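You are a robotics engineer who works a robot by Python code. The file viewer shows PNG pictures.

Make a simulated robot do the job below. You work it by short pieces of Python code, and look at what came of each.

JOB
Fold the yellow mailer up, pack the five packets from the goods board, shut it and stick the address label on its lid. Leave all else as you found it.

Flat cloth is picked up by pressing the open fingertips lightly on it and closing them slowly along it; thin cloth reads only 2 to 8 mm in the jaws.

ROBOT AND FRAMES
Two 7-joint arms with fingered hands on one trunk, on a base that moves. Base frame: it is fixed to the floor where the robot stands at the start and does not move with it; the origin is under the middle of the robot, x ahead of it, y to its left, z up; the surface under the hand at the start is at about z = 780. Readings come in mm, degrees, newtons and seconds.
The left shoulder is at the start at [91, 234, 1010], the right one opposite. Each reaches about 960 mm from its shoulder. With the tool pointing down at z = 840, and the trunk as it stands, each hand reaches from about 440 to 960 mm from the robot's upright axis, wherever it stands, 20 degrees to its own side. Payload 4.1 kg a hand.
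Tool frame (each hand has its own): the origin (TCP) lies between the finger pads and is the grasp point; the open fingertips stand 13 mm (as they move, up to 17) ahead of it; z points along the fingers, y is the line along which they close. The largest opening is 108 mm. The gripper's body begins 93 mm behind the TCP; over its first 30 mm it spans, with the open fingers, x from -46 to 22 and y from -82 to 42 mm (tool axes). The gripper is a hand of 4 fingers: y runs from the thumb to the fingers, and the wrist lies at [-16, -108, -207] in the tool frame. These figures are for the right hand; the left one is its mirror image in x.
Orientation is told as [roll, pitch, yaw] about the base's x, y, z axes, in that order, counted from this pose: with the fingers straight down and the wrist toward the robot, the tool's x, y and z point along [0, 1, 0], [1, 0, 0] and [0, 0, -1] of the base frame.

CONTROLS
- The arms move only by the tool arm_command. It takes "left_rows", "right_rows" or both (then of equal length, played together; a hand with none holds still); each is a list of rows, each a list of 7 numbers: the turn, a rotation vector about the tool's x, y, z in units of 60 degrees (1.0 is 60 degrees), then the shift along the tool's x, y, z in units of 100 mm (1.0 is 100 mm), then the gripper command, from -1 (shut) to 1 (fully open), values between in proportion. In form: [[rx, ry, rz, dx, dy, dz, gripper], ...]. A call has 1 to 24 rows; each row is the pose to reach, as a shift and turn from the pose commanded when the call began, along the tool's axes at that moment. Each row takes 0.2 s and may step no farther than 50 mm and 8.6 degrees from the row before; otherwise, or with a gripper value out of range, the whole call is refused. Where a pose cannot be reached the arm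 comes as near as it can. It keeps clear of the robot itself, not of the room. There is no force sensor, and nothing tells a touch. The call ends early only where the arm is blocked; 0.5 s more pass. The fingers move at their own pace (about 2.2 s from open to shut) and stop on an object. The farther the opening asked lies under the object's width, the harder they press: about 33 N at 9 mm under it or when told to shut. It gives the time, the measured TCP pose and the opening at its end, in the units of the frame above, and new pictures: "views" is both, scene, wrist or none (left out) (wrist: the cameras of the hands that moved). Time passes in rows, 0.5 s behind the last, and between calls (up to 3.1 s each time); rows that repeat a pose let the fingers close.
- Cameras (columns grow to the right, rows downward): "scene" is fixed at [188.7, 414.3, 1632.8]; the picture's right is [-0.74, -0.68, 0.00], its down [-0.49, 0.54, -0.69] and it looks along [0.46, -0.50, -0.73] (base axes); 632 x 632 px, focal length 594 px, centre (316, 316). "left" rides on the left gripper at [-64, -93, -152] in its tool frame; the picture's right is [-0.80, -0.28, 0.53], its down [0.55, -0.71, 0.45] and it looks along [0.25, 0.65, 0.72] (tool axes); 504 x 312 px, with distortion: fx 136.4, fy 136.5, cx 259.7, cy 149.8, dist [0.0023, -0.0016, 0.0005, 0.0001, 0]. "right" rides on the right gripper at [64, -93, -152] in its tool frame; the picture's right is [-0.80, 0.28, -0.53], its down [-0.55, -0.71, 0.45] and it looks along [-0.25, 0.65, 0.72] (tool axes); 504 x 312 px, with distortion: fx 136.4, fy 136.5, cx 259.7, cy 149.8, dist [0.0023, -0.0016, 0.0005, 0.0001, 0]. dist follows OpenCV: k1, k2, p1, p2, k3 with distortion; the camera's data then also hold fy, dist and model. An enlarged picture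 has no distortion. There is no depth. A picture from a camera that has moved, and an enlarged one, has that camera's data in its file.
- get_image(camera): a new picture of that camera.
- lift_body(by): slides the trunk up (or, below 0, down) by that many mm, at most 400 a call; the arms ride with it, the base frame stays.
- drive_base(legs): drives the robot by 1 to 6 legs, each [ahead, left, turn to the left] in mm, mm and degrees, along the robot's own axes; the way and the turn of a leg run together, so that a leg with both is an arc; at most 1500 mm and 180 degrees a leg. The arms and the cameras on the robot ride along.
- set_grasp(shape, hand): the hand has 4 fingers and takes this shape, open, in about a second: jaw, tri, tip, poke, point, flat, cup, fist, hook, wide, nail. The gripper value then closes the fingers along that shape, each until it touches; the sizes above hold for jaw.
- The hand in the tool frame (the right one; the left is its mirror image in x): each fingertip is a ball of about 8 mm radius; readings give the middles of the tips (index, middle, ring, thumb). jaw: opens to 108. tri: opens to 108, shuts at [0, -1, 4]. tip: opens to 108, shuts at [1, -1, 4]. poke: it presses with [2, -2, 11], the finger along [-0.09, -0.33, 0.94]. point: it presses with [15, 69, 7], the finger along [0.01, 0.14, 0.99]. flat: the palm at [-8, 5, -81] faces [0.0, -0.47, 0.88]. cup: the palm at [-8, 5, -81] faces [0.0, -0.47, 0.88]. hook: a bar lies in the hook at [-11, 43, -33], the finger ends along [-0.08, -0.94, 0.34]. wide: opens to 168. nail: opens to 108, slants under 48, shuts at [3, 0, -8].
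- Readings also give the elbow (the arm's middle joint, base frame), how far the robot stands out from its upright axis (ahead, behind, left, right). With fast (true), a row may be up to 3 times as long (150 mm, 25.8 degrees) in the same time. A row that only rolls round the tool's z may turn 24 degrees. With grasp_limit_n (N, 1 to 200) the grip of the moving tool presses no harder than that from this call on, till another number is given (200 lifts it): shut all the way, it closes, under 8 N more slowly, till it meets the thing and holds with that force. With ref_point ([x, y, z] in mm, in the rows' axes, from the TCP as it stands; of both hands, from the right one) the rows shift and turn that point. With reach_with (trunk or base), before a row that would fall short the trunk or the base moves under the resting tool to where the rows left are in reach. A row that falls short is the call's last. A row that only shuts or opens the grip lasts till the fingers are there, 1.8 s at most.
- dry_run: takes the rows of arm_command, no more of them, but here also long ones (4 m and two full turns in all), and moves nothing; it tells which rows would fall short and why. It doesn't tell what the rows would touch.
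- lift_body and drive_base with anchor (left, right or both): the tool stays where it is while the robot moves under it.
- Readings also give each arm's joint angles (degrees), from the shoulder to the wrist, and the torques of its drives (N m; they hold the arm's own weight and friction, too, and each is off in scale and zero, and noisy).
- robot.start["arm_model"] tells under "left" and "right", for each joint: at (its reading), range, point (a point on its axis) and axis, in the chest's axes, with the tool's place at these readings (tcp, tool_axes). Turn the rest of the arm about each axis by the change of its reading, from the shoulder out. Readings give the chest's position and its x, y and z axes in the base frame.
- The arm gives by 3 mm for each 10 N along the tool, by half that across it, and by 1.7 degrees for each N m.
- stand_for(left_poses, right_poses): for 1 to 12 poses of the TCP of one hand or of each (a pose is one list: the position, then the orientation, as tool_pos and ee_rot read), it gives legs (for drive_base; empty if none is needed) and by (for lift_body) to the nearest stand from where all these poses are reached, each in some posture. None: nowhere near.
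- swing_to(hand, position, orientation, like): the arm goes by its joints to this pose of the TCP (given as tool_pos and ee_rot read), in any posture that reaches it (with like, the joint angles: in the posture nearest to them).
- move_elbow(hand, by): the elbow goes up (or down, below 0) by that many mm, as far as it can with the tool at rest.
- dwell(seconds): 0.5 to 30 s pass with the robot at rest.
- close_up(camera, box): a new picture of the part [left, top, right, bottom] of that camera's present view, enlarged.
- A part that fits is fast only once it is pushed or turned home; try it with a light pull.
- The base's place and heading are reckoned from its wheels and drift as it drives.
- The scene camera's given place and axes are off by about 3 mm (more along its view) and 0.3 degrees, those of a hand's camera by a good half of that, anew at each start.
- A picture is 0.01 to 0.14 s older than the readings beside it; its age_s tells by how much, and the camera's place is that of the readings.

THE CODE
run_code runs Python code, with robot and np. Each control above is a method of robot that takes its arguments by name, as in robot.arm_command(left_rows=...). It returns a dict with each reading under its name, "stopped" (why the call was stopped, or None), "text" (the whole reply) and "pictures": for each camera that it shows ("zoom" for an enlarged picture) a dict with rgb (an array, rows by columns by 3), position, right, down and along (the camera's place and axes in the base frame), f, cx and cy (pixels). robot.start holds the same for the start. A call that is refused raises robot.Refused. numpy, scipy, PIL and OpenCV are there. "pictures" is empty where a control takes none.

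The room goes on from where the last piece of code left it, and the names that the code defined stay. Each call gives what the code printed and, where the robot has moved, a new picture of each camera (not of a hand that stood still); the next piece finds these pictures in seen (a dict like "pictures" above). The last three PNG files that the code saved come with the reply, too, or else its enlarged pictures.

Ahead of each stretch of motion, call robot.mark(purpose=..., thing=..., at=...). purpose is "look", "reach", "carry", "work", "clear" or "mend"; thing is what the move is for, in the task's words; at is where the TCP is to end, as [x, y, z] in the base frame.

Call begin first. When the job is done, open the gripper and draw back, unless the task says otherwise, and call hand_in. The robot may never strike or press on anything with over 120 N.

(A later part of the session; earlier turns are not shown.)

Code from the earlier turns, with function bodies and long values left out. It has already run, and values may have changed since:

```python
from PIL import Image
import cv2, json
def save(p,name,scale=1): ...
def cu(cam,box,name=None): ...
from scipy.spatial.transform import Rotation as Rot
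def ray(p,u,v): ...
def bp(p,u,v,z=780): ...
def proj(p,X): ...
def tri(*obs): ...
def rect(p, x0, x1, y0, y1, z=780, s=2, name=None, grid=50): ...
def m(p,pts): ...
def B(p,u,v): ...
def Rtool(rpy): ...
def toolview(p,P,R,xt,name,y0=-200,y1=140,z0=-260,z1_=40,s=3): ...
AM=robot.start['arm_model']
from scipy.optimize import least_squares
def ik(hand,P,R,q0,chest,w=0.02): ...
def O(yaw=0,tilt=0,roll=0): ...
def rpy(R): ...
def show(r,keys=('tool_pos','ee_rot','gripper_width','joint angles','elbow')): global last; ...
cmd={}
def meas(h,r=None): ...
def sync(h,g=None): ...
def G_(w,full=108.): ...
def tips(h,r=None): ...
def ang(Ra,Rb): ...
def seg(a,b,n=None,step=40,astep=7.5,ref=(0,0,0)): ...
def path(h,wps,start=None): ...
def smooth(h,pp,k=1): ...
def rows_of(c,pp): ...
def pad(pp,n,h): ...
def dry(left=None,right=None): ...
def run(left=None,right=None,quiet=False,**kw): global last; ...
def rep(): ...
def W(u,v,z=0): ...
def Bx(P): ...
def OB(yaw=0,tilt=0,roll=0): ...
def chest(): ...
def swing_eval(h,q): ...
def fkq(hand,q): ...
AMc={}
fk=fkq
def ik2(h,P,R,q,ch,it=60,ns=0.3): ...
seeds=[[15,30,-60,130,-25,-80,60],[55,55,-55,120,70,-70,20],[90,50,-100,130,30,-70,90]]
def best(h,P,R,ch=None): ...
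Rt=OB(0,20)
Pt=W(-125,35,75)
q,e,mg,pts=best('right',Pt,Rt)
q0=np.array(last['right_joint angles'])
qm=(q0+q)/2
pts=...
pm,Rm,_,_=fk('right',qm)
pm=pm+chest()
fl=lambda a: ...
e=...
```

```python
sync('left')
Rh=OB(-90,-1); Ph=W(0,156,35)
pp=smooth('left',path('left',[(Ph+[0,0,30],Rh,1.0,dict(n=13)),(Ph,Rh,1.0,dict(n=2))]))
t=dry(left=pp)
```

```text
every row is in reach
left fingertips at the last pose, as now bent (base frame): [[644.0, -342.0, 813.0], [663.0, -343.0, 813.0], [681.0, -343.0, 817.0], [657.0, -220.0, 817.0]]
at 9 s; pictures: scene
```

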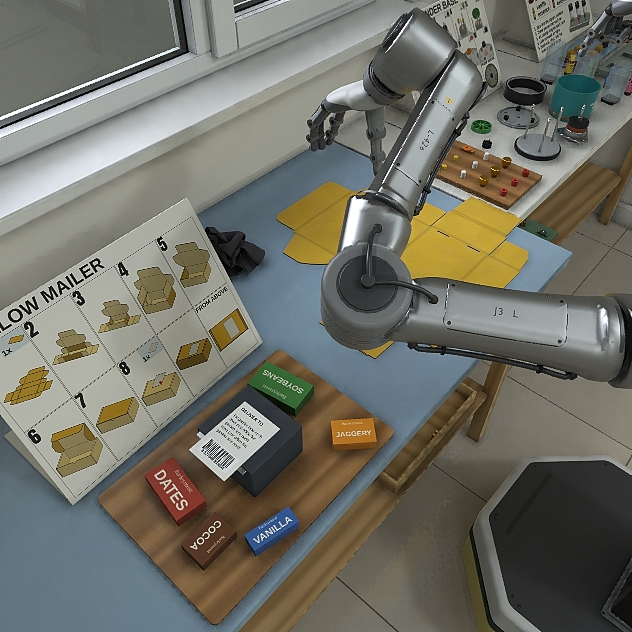

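```python
Rh=OB(-90,0.6); Ph=W(3,156,32)
pp=smooth('left',path('left',[(Ph+[0,0,30],Rh,1.0,dict(n=13)),(Ph,Rh,1.0,dict(n=2))]))
robot.mark(purpose='reach',thing='floor panel of the mailer, to hold it down',at=fl(W(3,156,12)))
r=run(left=pp)
print(Bx(tips('left')))
p1=cu('left',[280,60,504,312],'a.png')
```

```text
t 12.9
  left [ 653.5 -281.   815. ] [  0.   -0.6 -88.5] err [-1.7 -1.3  0. ] 0.1 w 107.6 q [ 48.  53. -45. 111.  91. -68. -32.] elb [414.  68. 990.]
     tips tool [[-8.6, 60.9, 4.4], [10.2, 61.9, 3.9], [28.3, 62.2, 0.0], [6.7, -60.5, 1.9]]
  right [ 541.4 -770.9 1151.6] [ 0.1  0.1 -0.3] err [0.9 1.  0.3] 0.0 w 99.7 q [  56.   90.  -11.  114.  -90.   97. -140.] elb [  270. -1024.  1189.]
     tips tool [[0.9, 61.6, 3.5], [-9.8, -3.5, -50.8], [-26.6, -8.2, -59.9], [-6.7, -61.1, 2.3]]
[[ -7.2  93.8  28.2]
 [ 11.6  92.8  28.7]
 [ 29.7  92.6  32.7]
 [  7.9 215.2  29.5]]
at 13 s; pictures: scene, left, a.png
```

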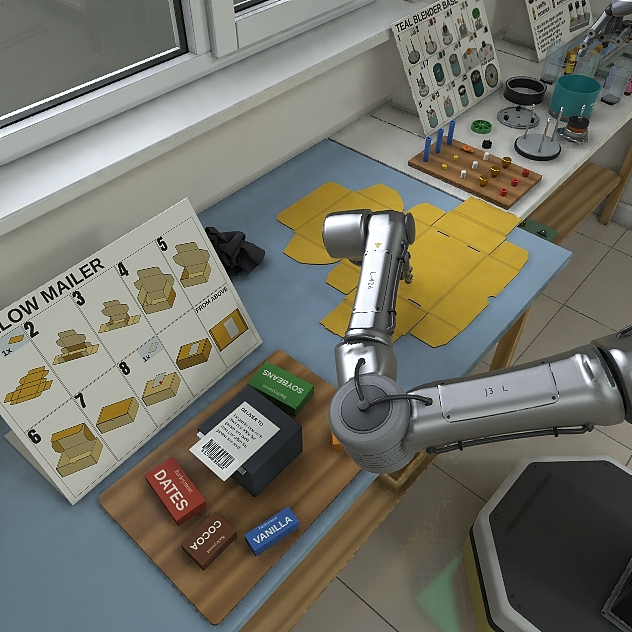

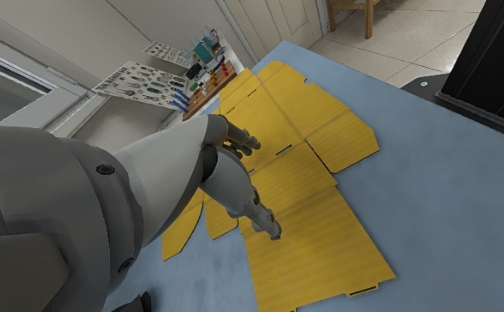

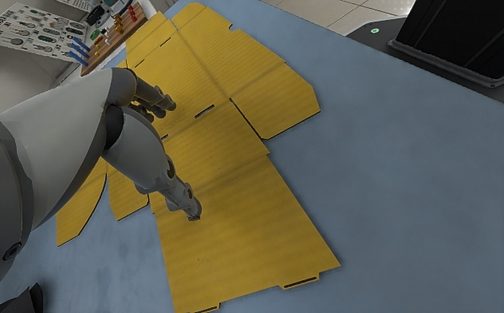

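```python
TK=2.8
def hingeT(p,ax,deg):
    R=Rot.from_rotvec(np.array(ax,float)*np.radians(deg)).as_matrix(); T=np.eye(4); T[:3,:3]=R; p=np.array(p,float); T[:3,3]=p-R@p; return T
def panels(A):
    g=lambda k:A.get(k,0); zh=TK/2; out={}
    I=np.eye(4)
    out['base']=(I,[(-75,-117),(-75,117),(75,117),(75,-117)])
    TF=hingeT((-75.3,0,zh),(0,1,0),g('F')); TB=hingeT((75.3,0,zh),(0,-1,0),g('B'))
    out['F']=(TF,[(-75.3,115),(-152,115),(-152,12),(-141,0),(-152,-12),(-152,-115),(-75.3,-115)])
    out['B']=(TB,[(75.3,115),(152,115),(152,-115),(75.3,-115)])
    TL=TB@hingeT((153,0,zh),(0,-1,0),g('Lid')); out['Lid']=(TL,[(153,107.4),(296,107.4),(296,-107.4),(153,-107.4)])
    TT=TL@hingeT((296.5,0,zh),(0,-1,0),g('T')); out['T']=(TT,[(297,102),(353,102),(364,97),(368,86),(368,-86),(364,-97),(353,-102),(297,-102)])
    for s,n in ((1,'L'),(-1,'R')):
        ear=[(77,114.5),(77,180.6),(81,184),(133.7,184),(146.7,160),(150,114.5)]
        out['eF'+n]=(TF@hingeT((0,s*114.3,zh),(s,0,0),g('eF'+n)),[(-a,s*b) for a,b in ear])
        out['eB'+n]=(TB@hingeT((0,s*114.3,zh),(s,0,0),g('eB'+n)),[(a,s*b) for a,b in ear])
        out['d'+n]=(TL@hingeT((0,s*106.3,zh),(s,0,0),g('d'+n)),[(a,s*b) for a,b in [(154.6,107),(158,124),(168,141),(190,161),(215.5,175.4),(265.3,175.2),(293,107)]])
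        T1=hingeT((0,s*117.3,zh),(s,0,0),g('o'+n)); out['o'+n]=(T1,[(-75,s*117.3),(-75,s*196),(75,s*196),(75,s*117.3)])
        T3=T1@hingeT((0,s*196,zh),(s,0,0),g('i'+n)/2)@hingeT((0,s*202,zh),(s,0,0),g('i'+n)/2)
        out['i'+n]=(T3,[(a,s*b) for a,b in [(-71.5,202),(-68.3,278),(-53,278),(-52,281.3),(-26,281.3),(-25,278),(25,278),(26,281.3),(52,281.3),(53,278),(68.3,278),(71.5,202)]])
        for k,a in (('n',-1),('f',1)): out['slot'+n+k]=(I,[(a*24,s*109.3),(a*24,s*113.7),(a*54.5,s*113.7),(a*54.5,s*109.3)])
    return out
def ppt(A,name,u,v,z=None):
    T=panels(A)[name][0]; x=T@np.array([u,v,TK if z is None else z,1]); return x[:3]
def Wv(x): return W(x[0],x[1],x[2])
SCfix=[np.eye(3),np.zeros(3)]
def fixcam(p):
    if np.linalg.norm(np.array(p['position'])-[188.7,414.3,1632.8])<1:
        R,t=SCfix; q=dict(p); q['position']=R@p['position']+t
        for k in ('right','down','along'): q[k]=R@p[k]
        return q
    return p
def overlay(p,A,name,s=2,only=None,tipsof=(),col=(255,0,0)):
    im=np.ascontiguousarray(cv2.resize(p['rgb'],None,fx=s,fy=s,interpolation=cv2.INTER_CUBIC)); p=fixcam(p)
    for k,(T,poly) in panels(A).items():
        if only and k not in only: continue
        X=np.array([Wv((T@np.array([a,b,TK,1]))[:3]) for a,b in poly])
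        if ((X-p['position'])@p['along']).min()<5: continue
        cv2.polylines(im,[(proj(p,X)*s*16).round().astype(np.int32)],True,col,1,cv2.LINE_AA,4)
    for h in tipsof:
        for X in tips(h):
            d=(X-p['position'])@p['along']
            if d>10: cv2.circle(im,tuple(int(x) for x in proj(p,X)*s),int(8*p['f']*s/d),(0,255,255),1,cv2.LINE_AA)
    Image.fromarray(im).save(name)
overlay(p1,{},'a.png',2.5,tipsof=['left'])
p2=cu('left',[250,55,400,185]); overlay(p2,{},'b.png',2.5,tipsof=['left'])
```

```text
at 15 s; pictures: a.png, b.png
```

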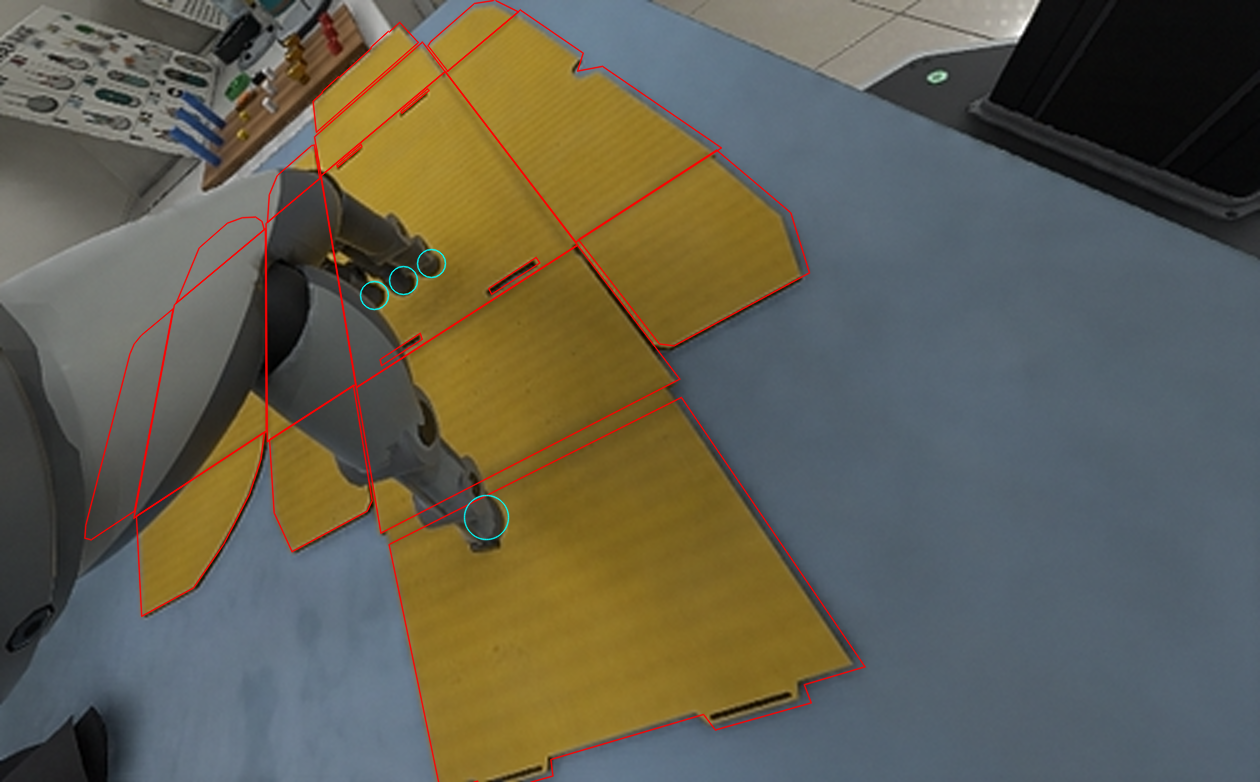

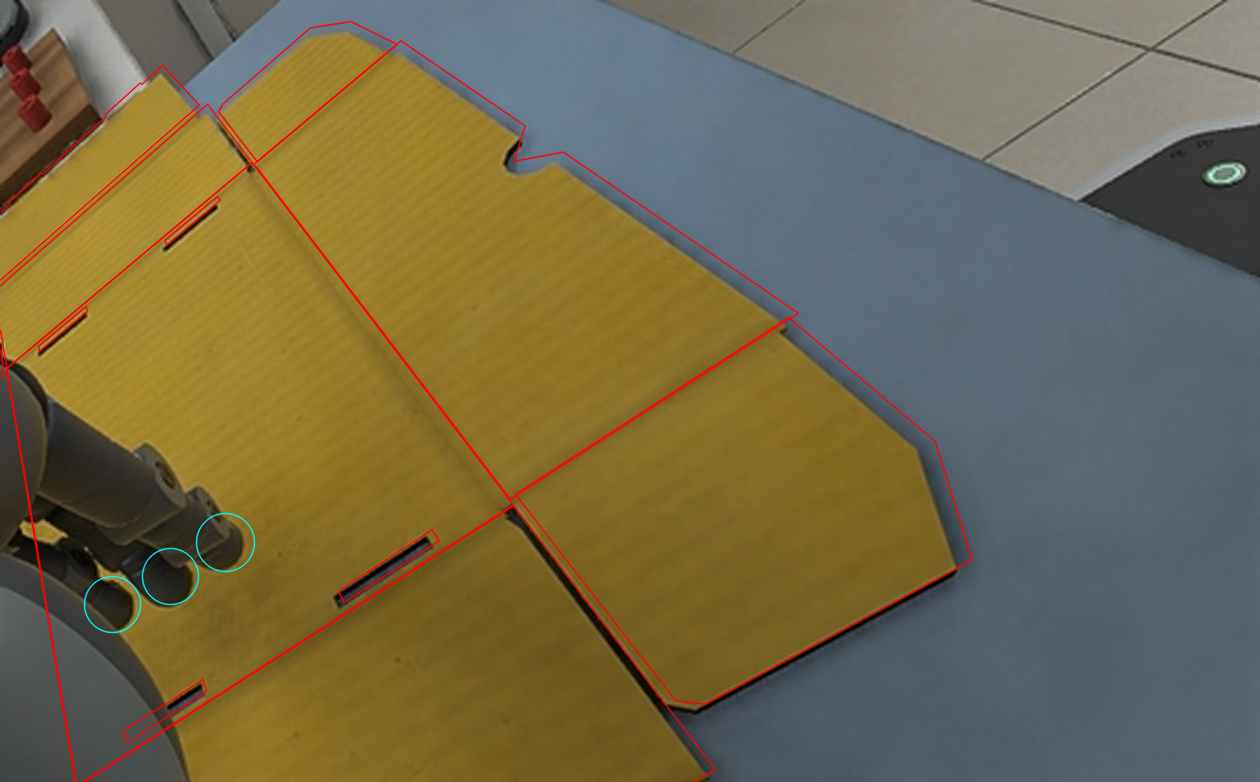

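```python
obs=[(p2,(-152,115),(787,327)),(p2,(-146.7,160),(917,449)),(p2,(-133.7,184),(955,569)),(p2,(-81,184),(696,707)),(p2,(-152,12),(556,164)),(p2,(-152,-12),(520,139)),(p2,(-152,-115),(403,54)),(p2,(-146.7,-160),(347,31)),(p2,(-39.2,111.5),(385,571)),(p2,(-39.2,-111.5),(191,227)),(p2,(39.2,-111.5),(63,334)),(p2,(-77,115.5),(514,507)),
(p1,(-68.3,278),(853,663)),(p1,(133.7,184),(294,550)),(p1,(265.3,175.2),(143,613)),(p1,(215.5,175.4),(196,586))]
def fres(x):
    c,s=np.cos(np.radians(x[2])),np.sin(np.radians(x[2])); o=[]
    for p,(u,v),px in obs:
        X=np.array([x[0]+c*u-s*v,x[1]+s*u+c*v,x[3]]); d=(X-p['position'])@p['along']
        o+=list((proj(p,X)-np.array(px)/2.5)*d/p['f'])
    return np.array(o)
s=least_squares(fres,[656,-436,1.4,786]); print(s.x.round(2).tolist(),fres(s.x))
```

```text
[658.1, -436.66, 1.41, 782.45] [ 0.  -0.4  0.5  0.8 -0.1  0.2 -0.5  0.7  0.6 -0.2  0.2 -0.7 -2.  -1.5
  1.  -0.2 -0.2  0.6  0.3  0.4  0.3  0.3 -0.6 -0.6 -0.7 -0.5 -0.2  0.2
  1.3  0.9  0.2  0.2]
at 15 s; pictures: none, as the robot has not moved
```

```python
BC=np.array([658.0,-436.6,0]); BY=1.4; ZT=779.8
sync('left')
robot.mark(purpose='work',thing='hold the mailer down',at=fl(W(3,156,12)))
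r=run(left=path('left',[(W(3,156,18),Rh,1.0,dict(n=2)),(W(3,156,11.5),Rh,1.0,dict(n=2))]))
print(Bx(tips('left')),last['left_joint torques'])
Rt=OB(0,20); Pt=W(-125,35,75)
robot.mark(purpose='reach',thing='front wall of the mailer',at=fl(Pt))
print(rpy(Rm),pm,qm)
try:
    r=robot.swing_to(hand='right',position=fl(pm),orientation=fl(rpy(Rm)),like=fl(qm)); show(r); sync('right')
    if r['right_joint angles'][5]<20 and r['stopped'] is None:
        r=robot.swing_to(hand='right',position=fl(Pt),orientation=fl(rpy(Rt)),like=fl(q)); show(r); sync('right')
except robot.Refused as e: print('refused',e)
```

```text
t 16.6
  left [ 656.7 -281.7  793.7] [  0.2  -1.1 -89. ] err [-0.5 -1.1  2.4] 0.7 w 107.1 q [ 47.  52. -46. 109.  91. -67. -34.] elb [411.  60. 979.]
     tips tool [[-8.6, 60.9, 4.4], [9.4, 60.9, 3.6], [28.3, 62.2, 0.0], [6.7, -60.5, 1.9]]
  right [ 541.1 -770.8 1151.6] [ 0.1  0.1 -0.3] err [0.6 1.1 0.3] 0.0 w 99.7 q [  56.   90.  -11.  114.  -90.   97. -140.] elb [  269. -1021.  1188.]
     tips tool [[0.9, 61.6, 3.5], [-9.8, -3.5, -50.8], [-26.6, -8.2, -59.9], [-6.7, -61.1, 2.3]]
[[ -6.5  94.   10.6]
 [ 11.5  93.9  11.5]
 [ 30.3  92.5  15.2]
 [  9.6 215.3  10.9]] [18.66, 8.91, 10.05, 2.27, -0.71, 0.26, -0.11]
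[-175.    21.6   56.6] [ 627.1 -495.7 1208.4] [ 33.7  40.2 -32.7 121.3 -66.2 -10.  -53.1]
refused it found no way there; nothing moved
at 17 s; pictures: scene, left
```

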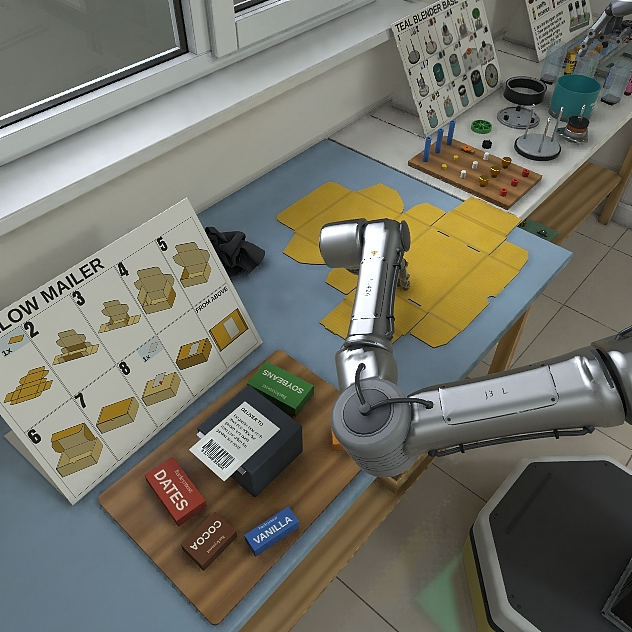

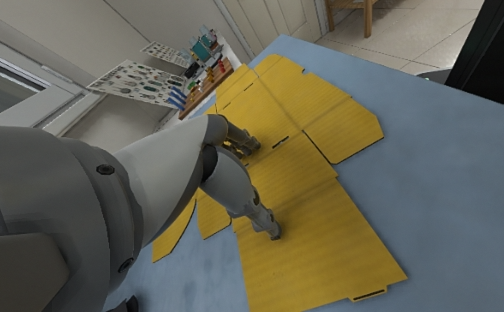

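```python
try:
    r=robot.swing_to(hand='right',position=fl(Pt),orientation=fl(rpy(Rt)),like=fl(q)); show(r); sync('right')
except robot.Refused as e:
    print('refused',e)
    t=dry(right=path('right',[(Pt,Rt,1.0)]))
    print(robot.stand_for(right_poses=[fl(np.r_[pm,rpy(Rm)])])['text'])
```

```text
t 24.6 stopped None
  left [[658.0, -279.2, 794.9], [0.2, -1.3, -89.0], 105.5, [47.5, 52.3, -46.1, 108.9, 91.2, -66.5, -34.4], [411.1, 61.0, 981.7]]
  right [[532.7, -404.1, 855.9], [0.0, -20.2, 1.6], 99.7, [79.1, 26.0, -102.9, 140.8, 16.6, -115.7, 127.6], [533.9, -712.3, 1062.1]]
at 25 s; pictures: scene, right
```

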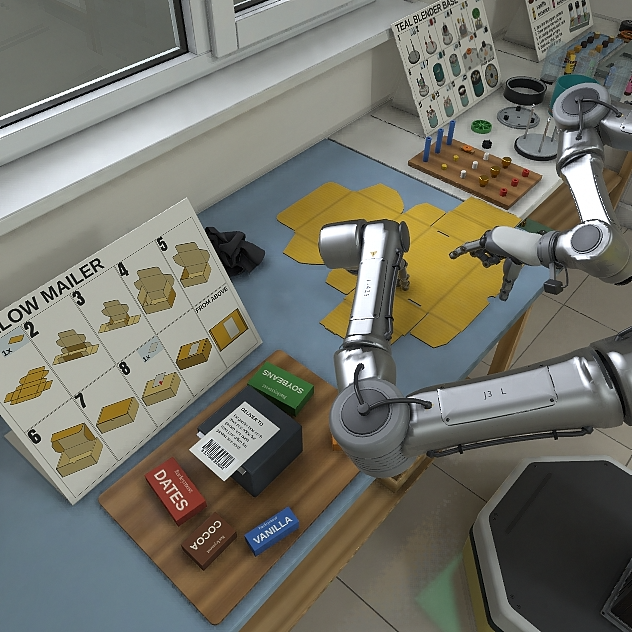

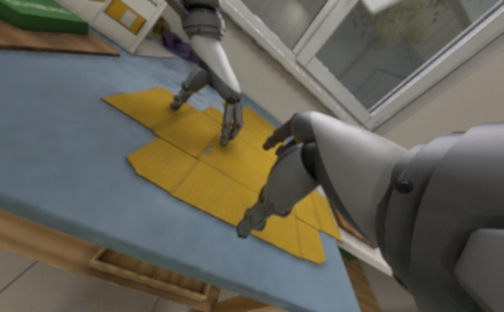

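```python
rep()
g36=-0.3
tt=np.array([0,-25,-5.])
for tilt in (10,25):
    R=OB(0,tilt)
    pp=path('right',[(W(u,35,z)-R@tt,R,g36,dict(n=1)) for u,z in ((-165,30),(-165,9),(-155,9),(-148,30),(-128,55),(-90,68),(-50,60))])
    dry(right=pp)
```

```text
t 24.6
  left [ 658.  -279.2  794.9] [  0.2  -1.3 -89. ] err [0.8 1.4 3.6] 0.8 w 105.5 q [ 48.  52. -46. 109.  91. -66. -34.] elb [411.  61. 982.]
     tips tool [[-8.6, 60.9, 4.4], [9.4, 60.9, 3.6], [28.3, 62.2, 0.0], [6.7, -60.5, 1.9]]
  right [ 532.7 -404.1  855.9] [ -0.  -20.2   1.6] err [0. 0. 0.] 0.0 w 99.7 q [  79.   26. -103.  141.   17. -116.  128.] elb [ 534. -712. 1062.]
     tips tool [[0.1, 60.8, 2.9], [-9.8, -3.5, -50.8], [-26.6, -8.2, -59.9], [-6.7, -61.1, 2.3]]
every row is in reach
right fingertips at the last pose, as now bent (base frame): [[693.0, -402.0, 845.0], [620.0, -413.0, 887.0], [615.0, -431.0, 895.0], [572.0, -411.0, 825.0]]
every row is in reach
right fingertips at the last pose, as now bent (base frame): [[688.0, -402.0, 867.0], [607.0, -414.0, 889.0], [600.0, -431.0, 896.0], [577.0, -411.0, 817.0]]
at 27 s; pictures: scene
```

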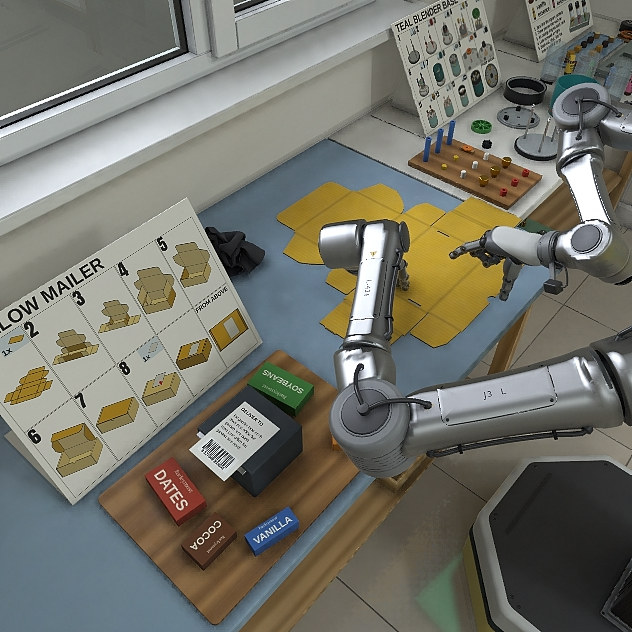

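```python
R=OB(0,20)
pp=path('right',[(W(-140,35,32),R,-0.15,dict(n=6))])
r=run(right=pp)
print(Bx(tips('right')))
z=cu('scene',[455,235,560,340],'a.png'); z2_=cu('right',[205,130,325,260],'b.png')
Pr,Rr=meas('right')
```

```text
t 30.6
  left [ 657.6 -278.9  794.3] [  0.2  -1.2 -88.9] err [0.4 1.7 3. ] 0.7 w 105.8 q [ 47.  52. -46. 109.  91. -67. -34.] elb [414.  60. 984.]
     tips tool [[-8.6, 60.9, 4.4], [10.2, 61.6, 3.2], [28.3, 62.2, 0.0], [6.7, -60.5, 1.9]]
  right [ 515.7 -404.8  810.4] [ -0.3 -19.8   1.2] err [-1.5  0.2 -1.4] 0.5 w 51.6 q [  77.   23. -110.  138.   13. -116.  132.] elb [ 528. -700. 1034.]
     tips tool [[-0.3, 30.3, -7.5], [-9.8, -3.5, -50.8], [-27.5, -7.7, -59.1], [-2.1, -32.7, -8.7]]
[[-115.5   34.9   47.9]
 [-162.    25.8   77.3]
 [-168.9    8.2   83.7]
 [-175.2   33.3   27.7]]
at 31 s; pictures: scene, right, a.png, b.png
```

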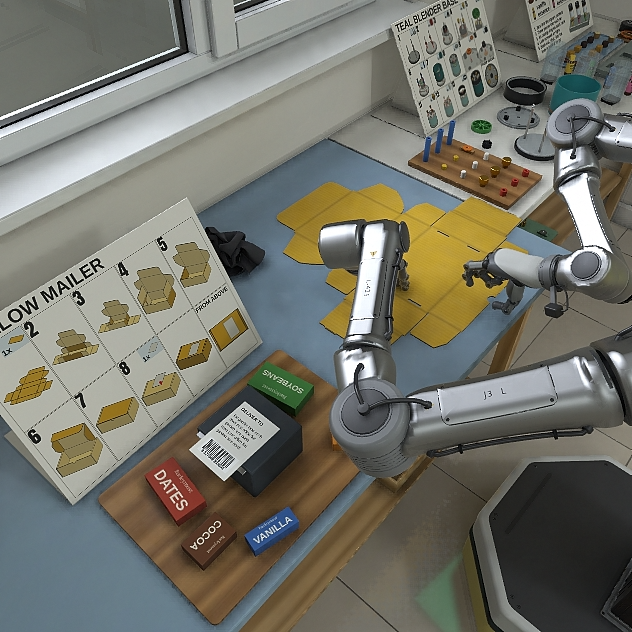

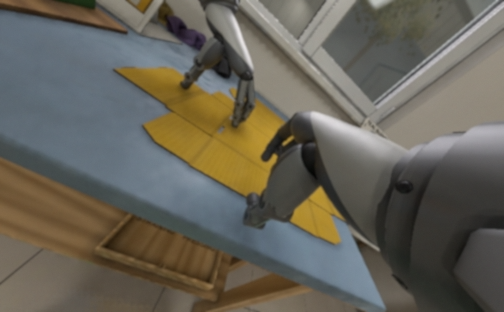

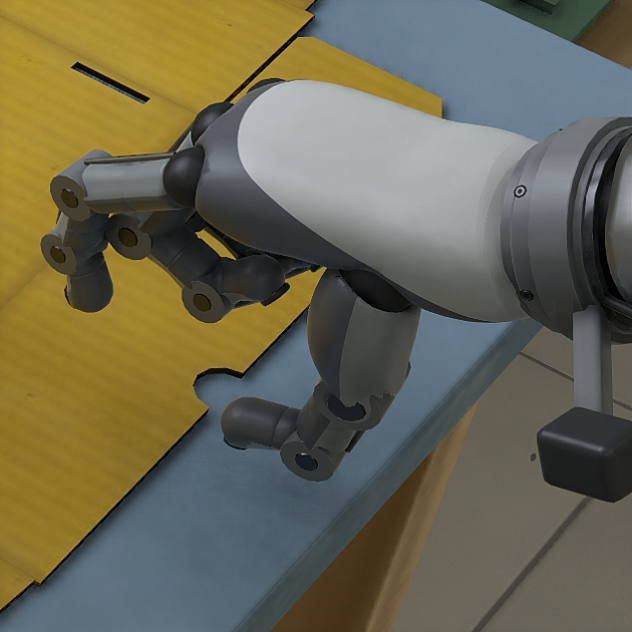

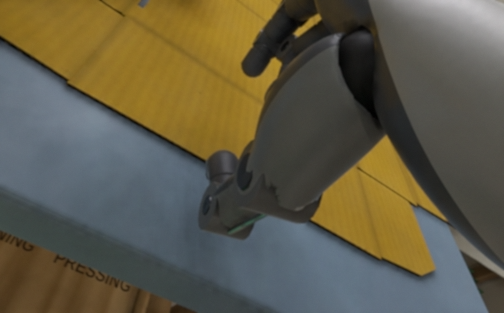

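```python
Rz=Rot.from_euler('z',0.4,degrees=True).as_matrix()
SCfix=[Rz,np.array([658,-436.6,782.6])-Rz@np.array([650.7,-446,783])]
zz=cu('scene',[480,280,530,330],'b.png')
toolview(fixcam(z),Pr,Rr,-2,'a.png',-100,80,-120,30,5)
overlay(z,{},'c.png',1.5,tipsof=['right'])
```

```text
at 31 s; pictures: b.png, a.png, c.png
```

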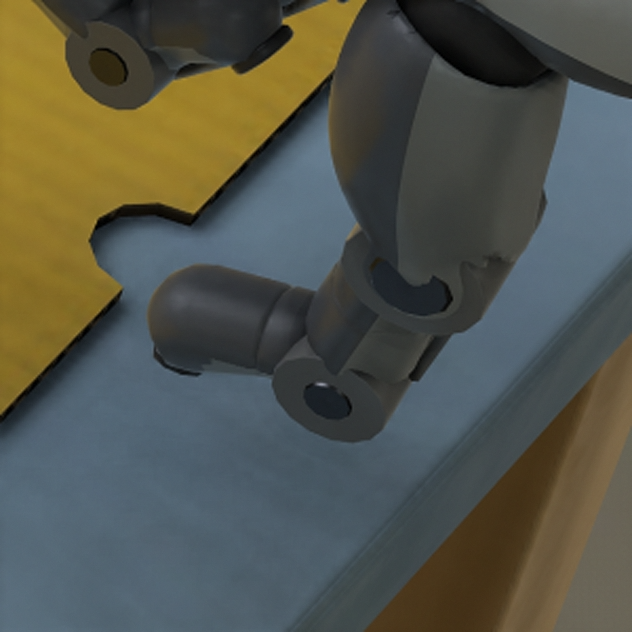

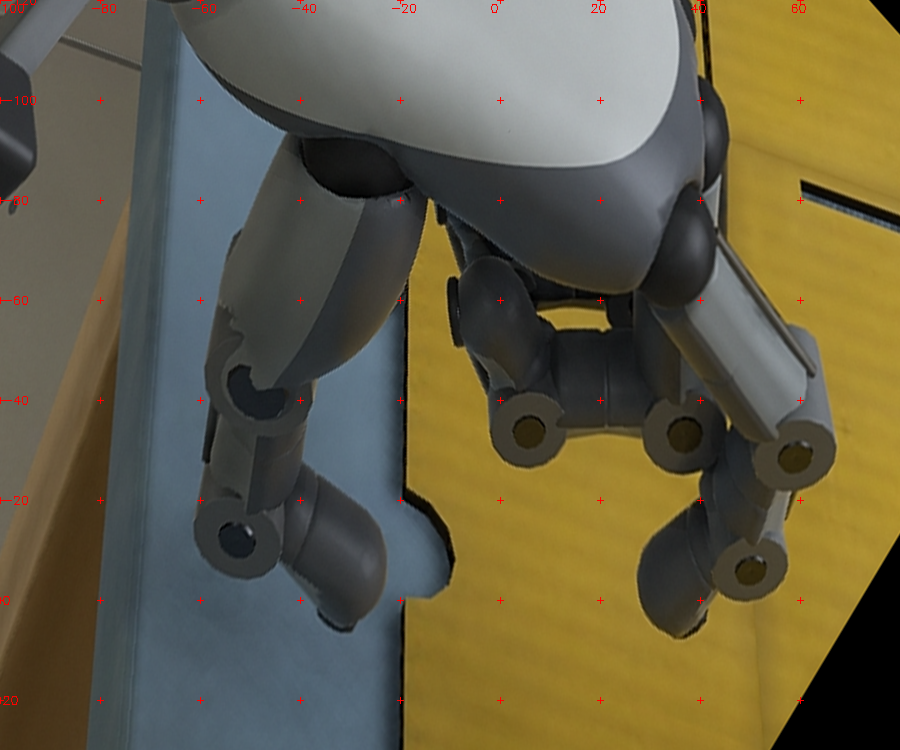

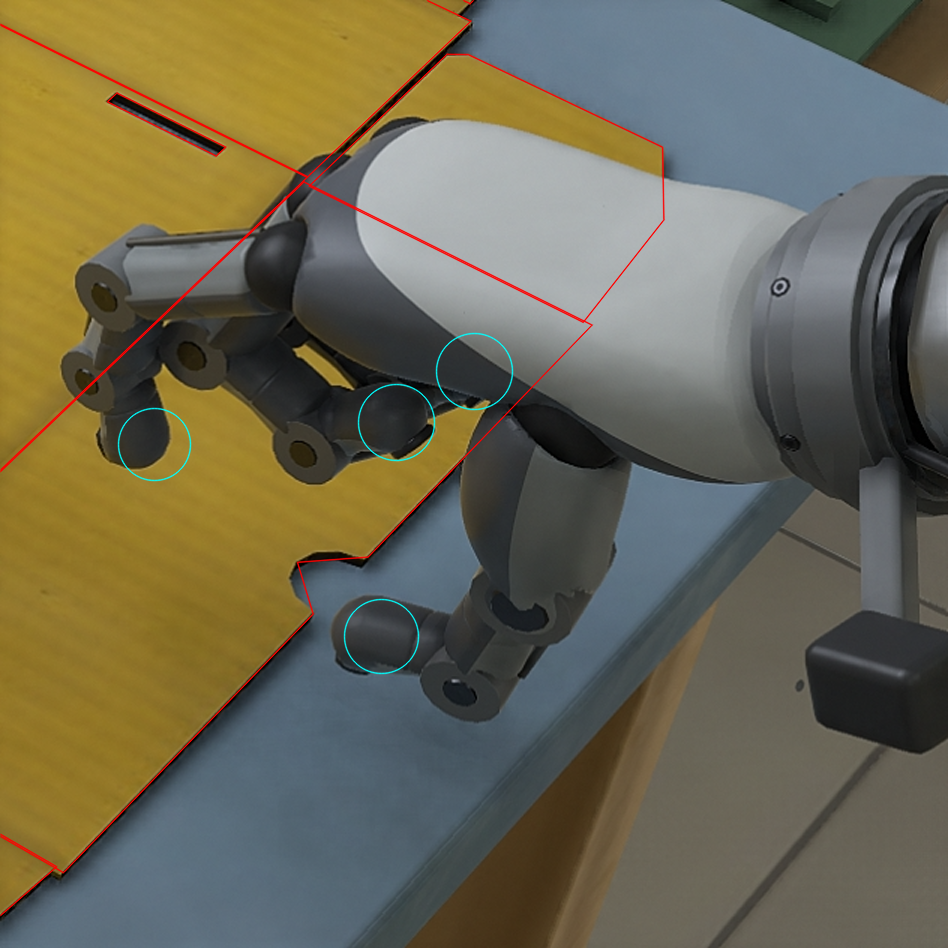

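```python
sync('right')
tt=np.array(last['right_fingertips'][3]); R=OB(0,17)
def TP(R,tt,u,v,z): return W(u,v,z)-R@tt
robot.mark(purpose='work',thing='lift the front wall',at=fl(TP(R,tt,-152,35,8)))
pp=path('right',[(TP(R,tt,-168,35,13),R,None,dict(n=2)),(TP(R,tt,-165,35,7.5),R,None,dict(n=2)),(TP(R,tt,-153,35,7.5),R,None,dict(n=5))])
r=run(right=pp)
print(Bx(tips('right')))
z=cu('scene',[440,250,545,355]); overlay(z,{},'a.png',1.5,tipsof=['right']); z2_=cu('right',[205,130,325,260],'b.png'); cu('left',[290,60,380,130],'c.png')
```

```text
t 32.9
  left [ 657.9 -279.4  794.2] [  0.3  -1.1 -88.8] err [0.7 1.2 2.9] 0.6 w 105.8 q [ 48.  52. -46. 109.  91. -66. -34.] elb [414.  60. 984.]
     tips tool [[-8.6, 60.9, 4.4], [10.2, 61.6, 3.2], [28.3, 62.2, 0.0], [7.7, -61.7, 2.4]]
  right [ 537.3 -403.2  788.6] [  0.3 -16.4   1.5] err [-0.6 -0.8  0.1] 0.7 w 46.9 q [  76.   26. -109.  134.   13. -108.  130.] elb [ 529. -717. 1035.]
     tips tool [[0.0, 29.9, -7.7], [-9.8, -3.5, -50.8], [-27.4, -7.4, -60.6], [-2.1, -32.7, -8.7]]
[[ -93.3   36.3   24.6]
 [-137.5   26.2   56.5]
 [-144.     8.6   64.7]
 [-153.7   34.1    7.9]]
at 33 s; pictures: scene, right, a.png, b.png, c.png
```

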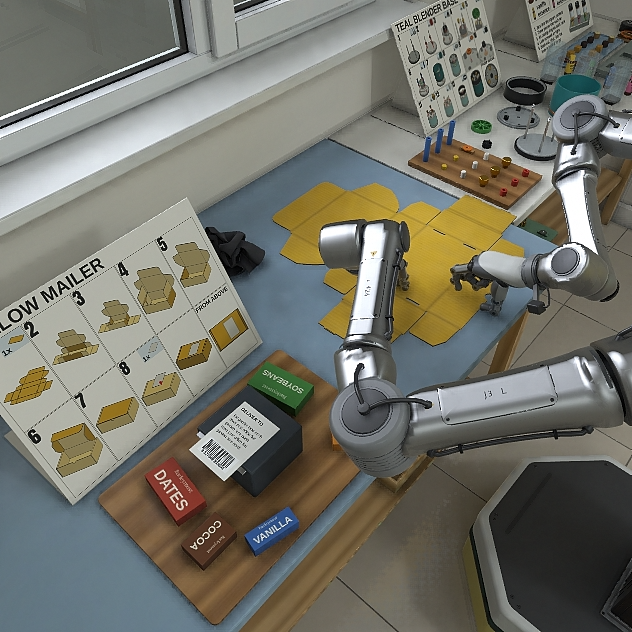

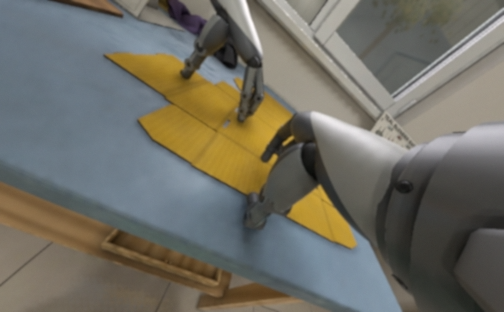

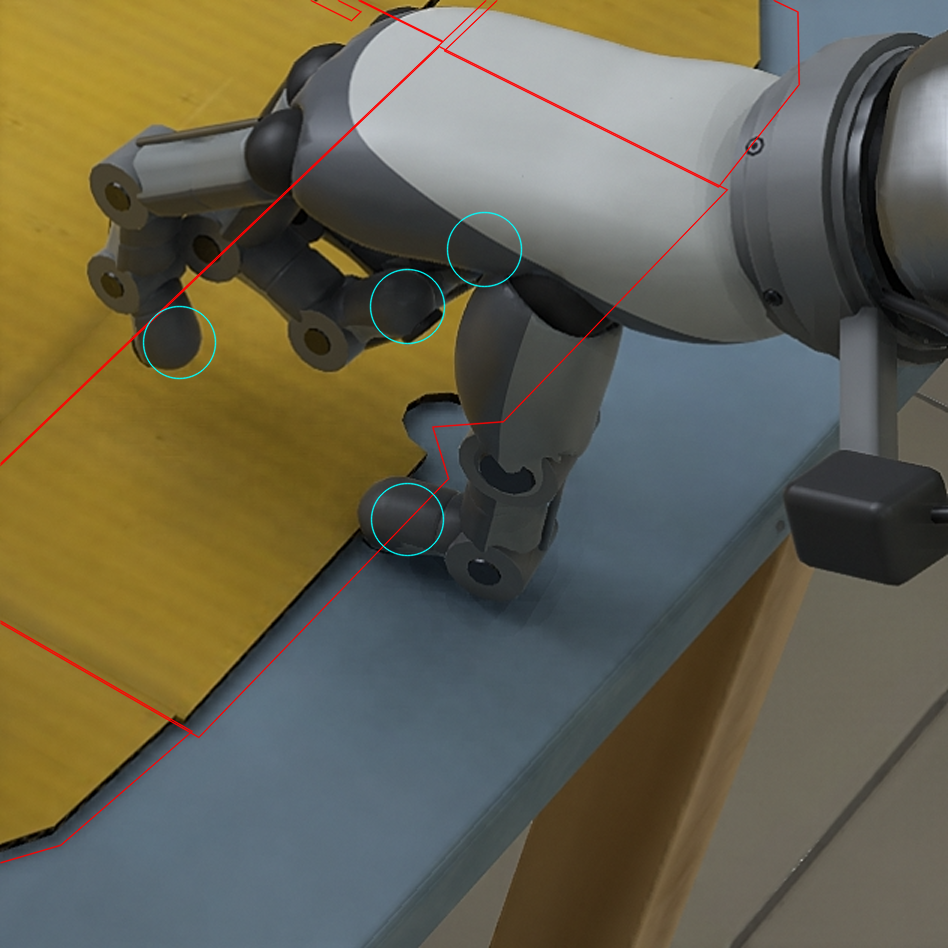

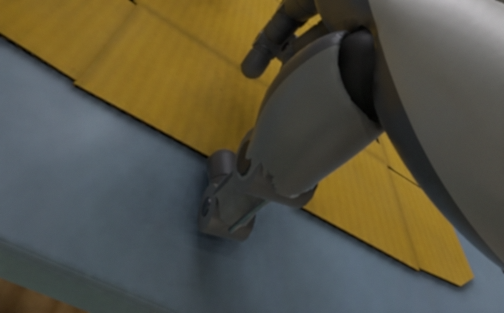

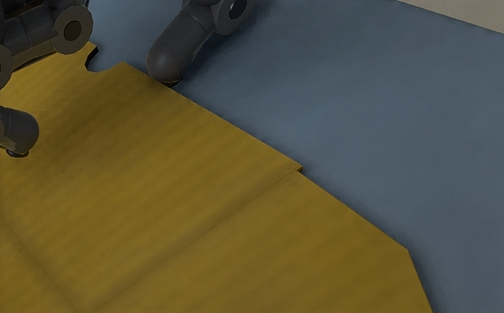

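```python
c1=cu('left',[305,62,345,87],'a.png')
c2=cu('scene',[468,292,508,332],'b.png')
def maskY(rgb):
    hsv=cv2.cvtColor(rgb,cv2.COLOR_RGB2HSV).astype(int)
    return (hsv[...,0]>=17)&(hsv[...,0]<=30)&(hsv[...,1]>120)&(hsv[...,2]>45)
zs=cu('scene',[265,150,545,430]); 
rect(fixcam(zs),440,1060,-760,-120,782.6,1.6,'c.png')
print(last['left_joint torques'],last['right_joint torques'])
```

```text
[16.8, 9.16, 9.61, 3.67, -0.42, -0.03, -0.19] [19.28, 5.64, 8.11, 2.63, -1.62, -0.63, 0.16]
at 33 s; pictures: a.png, b.png, c.png
```

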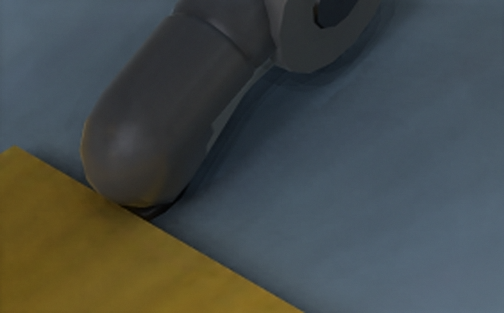

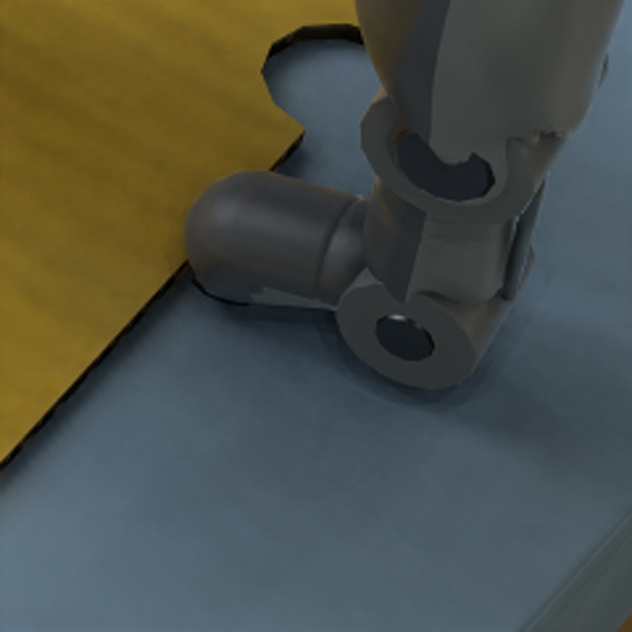

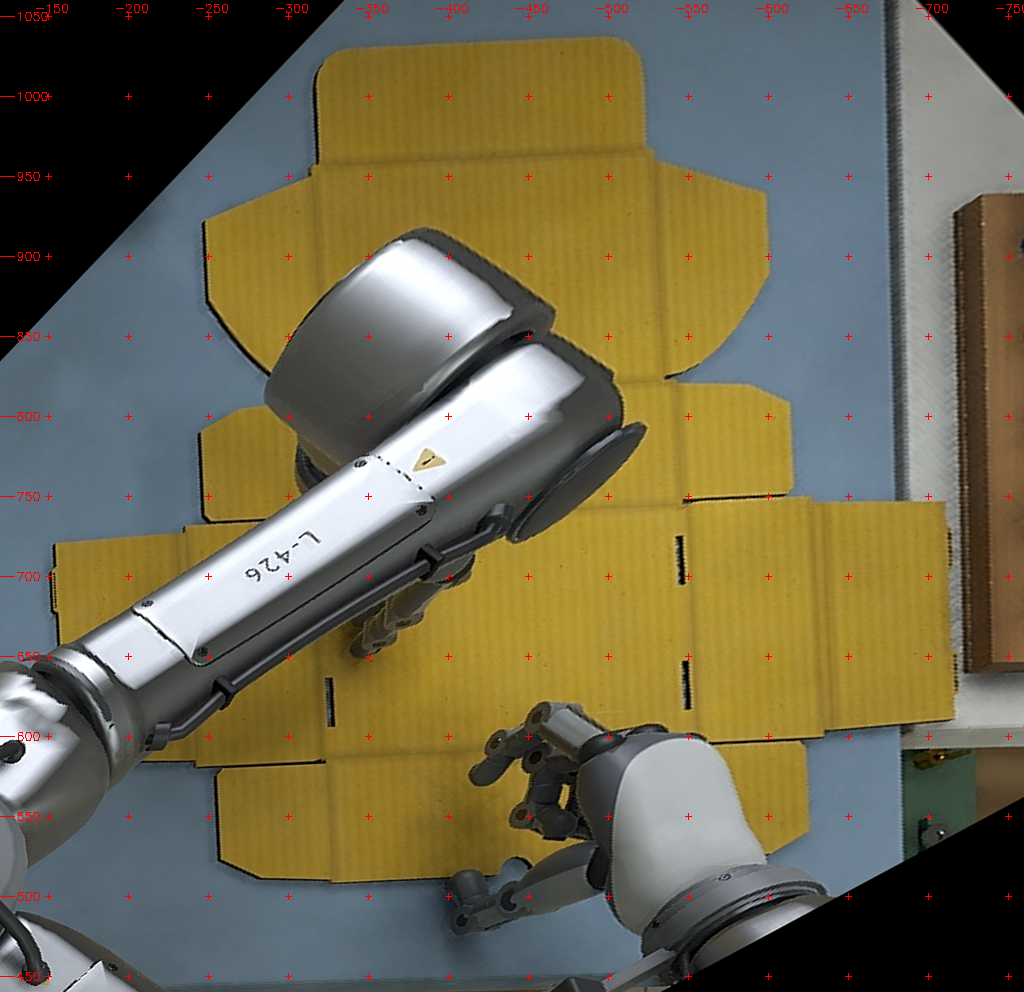

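```python
from scipy import ndimage as ndi
FREE={'F':[1,2,3,4],'eFL':[1,2,3,4],'eFR':[1,2,3,4],'eBL':[1,2,3,4],'eBR':[1,2,3,4],'dL':[0,1,2,3,4,5],'dR':[0,1,2,3,4,5],'T':[0,1,2,3,4,5,6],'iL':[0,1,5,9,10],'iR':[0,1,5,9,10],'oL':[0,2],'oR':[0,2],
 'slotLn':[0,1,2,3],'slotLf':[0,1,2,3],'slotRn':[0,1,2,3],'slotRf':[0,1,2,3]}
def edgepts(A,names):
    P=panels(A); out=[]
    for k in names:
        T,poly=P[k]
        for i in FREE[k]:
            a=np.array(poly[i]);b=np.array(poly[(i+1)%len(poly)]); n=max(2,int(np.linalg.norm(b-a)/5))
            for t in (np.arange(n)+.5)/n: out.append((T@np.r_[a+(b-a)*t,TK,1])[:3])
    return np.array(out)
def fitpose(ps,A,names,free=(),setit=True):
    global BC,BY
    D=[]
    for p in ps:
        mk=maskY(cv2.GaussianBlur(p['rgb'],(3,3),0.7))
        sd=ndi.distance_transform_edt(~mk)-ndi.distance_transform_edt(mk); sd=sd-np.sign(sd)*.5
        D.append((fixcam(p),sd))
    def f(x):
        AA=dict(A); AA.update(zip(free,x[3:])); E=edgepts(AA,names)
        c,s=np.cos(np.radians(x[2])),np.sin(np.radians(x[2]))
        X=np.stack([x[0]+c*E[:,0]-s*E[:,1],x[1]+s*E[:,0]+c*E[:,1],ZT+E[:,2]],1); o=[]
        for p,sd in D:
            uv=proj(p,X); d=(X-p['position'])@p['along']
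            r=ndi.map_coordinates(sd,[uv[:,1]-.5,uv[:,0]-.5],order=1,cval=1e3)*d/p['f']
            o.append(np.clip(r,-25,25))
        return np.concatenate(o)
    x=np.r_[BC[:2],BY,[A.get(k,0) for k in free]]
    for sc in (6,2,0.7): x=least_squares(f,x,loss='cauchy',f_scale=sc,diff_step=None,x_scale=[1,1,.3]+[1]*len(free)).x
    r=f(x); print('fit',x.round(2).tolist(),'inliers',int((abs(r)<1).sum()),'of',len(r))
    if setit:
        BC=np.array([x[0],x[1],0]); BY=x[2]; A.update(zip(free,x[3:]))
    return x
A={}
fitpose([zs],A,list(FREE))
overlay(zs,A,'a.png',1.5,tipsof=['right','left'])
print(Bx(tips('right')),Bx(tips('left')))
```

```text
fit [664.91, -435.05, 2.73] inliers 351 of 508
[[ -99.4   37.3   24.6]
 [-143.8   28.2   56.5]
 [-150.7   10.7   64.7]
 [-159.8   36.5    7.9]] [[ -9.8  95.1  11.1]
 [  9.   93.9  12.4]
 [ 27.   92.9  15.7]
 [  9.8 217.2  10.9]]
at 33 s; pictures: a.png
```

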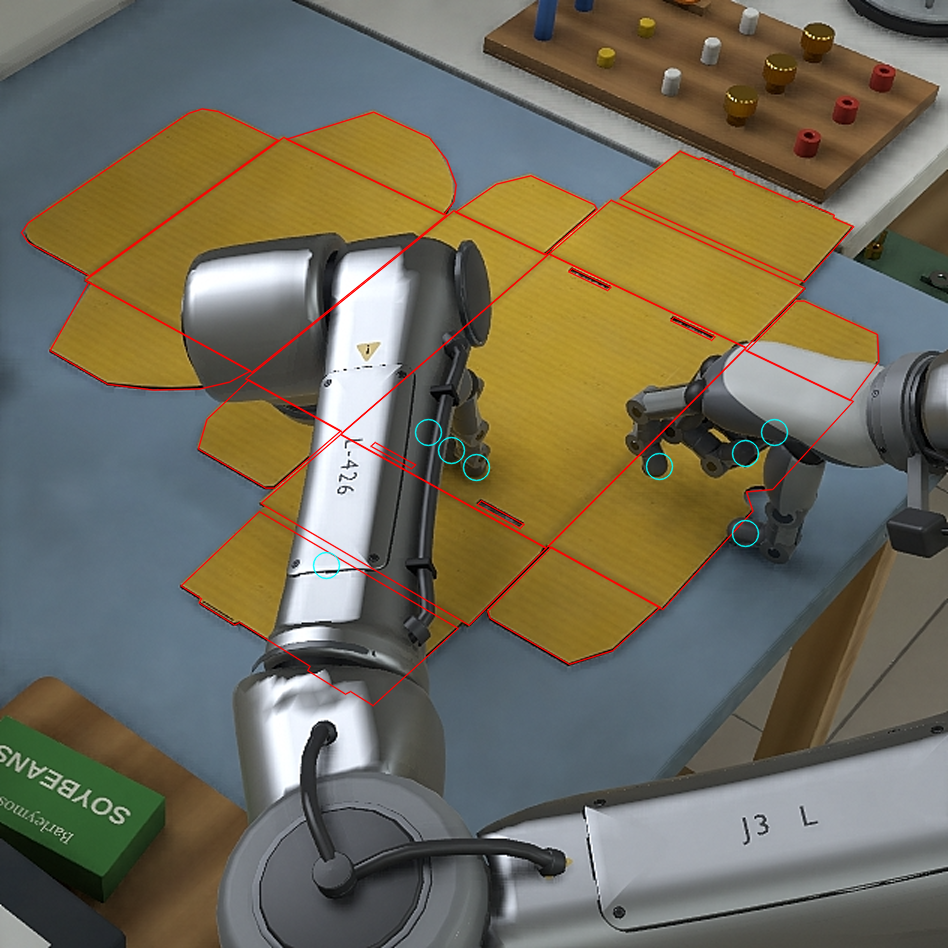

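```python
thL=np.array([6.7,-60.5,1.9])
P,R,g=cmd['left']; Rn=O(-88.6,-1.6); Pn=P+R@thL-Rn@thL+[0,0,-1]
lp=seg(cmd['left'],[Pn,Rn,g],n=2)
def arcF(th,inter=3.0,off=(-7.8,6.0)):
    t=np.radians(th); Rr=76.7-inter
    return (-75.3-Rr*np.cos(t)+off[0], 1.4+Rr*np.sin(t)+off[1])
vF=Bx(cmd['right'][0]+cmd['right'][1]@tt)[1]
rp=[cmd['right']]*2
for th,it,tl in ((0,1.5,17),(0,3,17),(1.5,3.3,18.5),(3.5,3.5,20),(6,3.5,22),(9,3.5,24),(12,3.5,25)):
    u,z=arcF(th,it); R=O(1.4,tl); rp.append([TP(R,tt,u,vF,z),R,cmd['right'][2]])
r=run(left=lp,right=rp)
print(Bx(tips('right')),Bx(tips('left')))
c1=cu('left',[290,50,380,120],'a.png')
c2=cu('scene',[430,240,535,345]); overlay(c2,A,'b.png',1.5,tipsof=['right'])
```

```text
t 35.2
  left [ 659.7 -280.8  794.1] [  0.5  -0.4 -88.4] err [ 2.5 -0.2  6.1] 2.1 w 107.2 q [ 48.  52. -47. 109.  90. -67. -33.] elb [412.  60. 980.]
     tips tool [[-8.6, 60.9, 4.4], [10.2, 61.6, 3.2], [28.3, 62.2, 0.0], [6.8, -62.4, 2.5]]
  right [ 542.6 -403.4  808.5] [  0.4 -24.6   1.3] err [ 0.7 -1.2  0.1] 0.5 w 44.0 q [  77.   23. -112.  134.    8. -114.  132.] elb [ 531. -703. 1036.]
     tips tool [[0.0, 29.9, -7.7], [-9.8, -3.5, -50.8], [-27.4, -7.4, -60.6], [-1.8, -30.0, -9.1]]
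[[ -96.7   36.8   48.1]
 [-145.2   27.9   73.4]
 [-153.2   10.4   80.5]
 [-151.8   36.4   24.5]] [[ -7.6  93.6  10.3]
 [ 11.1  92.5  11.6]
 [ 29.2  91.6  15. ]
 [ 10.2 216.6  11.4]]
at 35 s; pictures: scene, right, a.png, b.png
```

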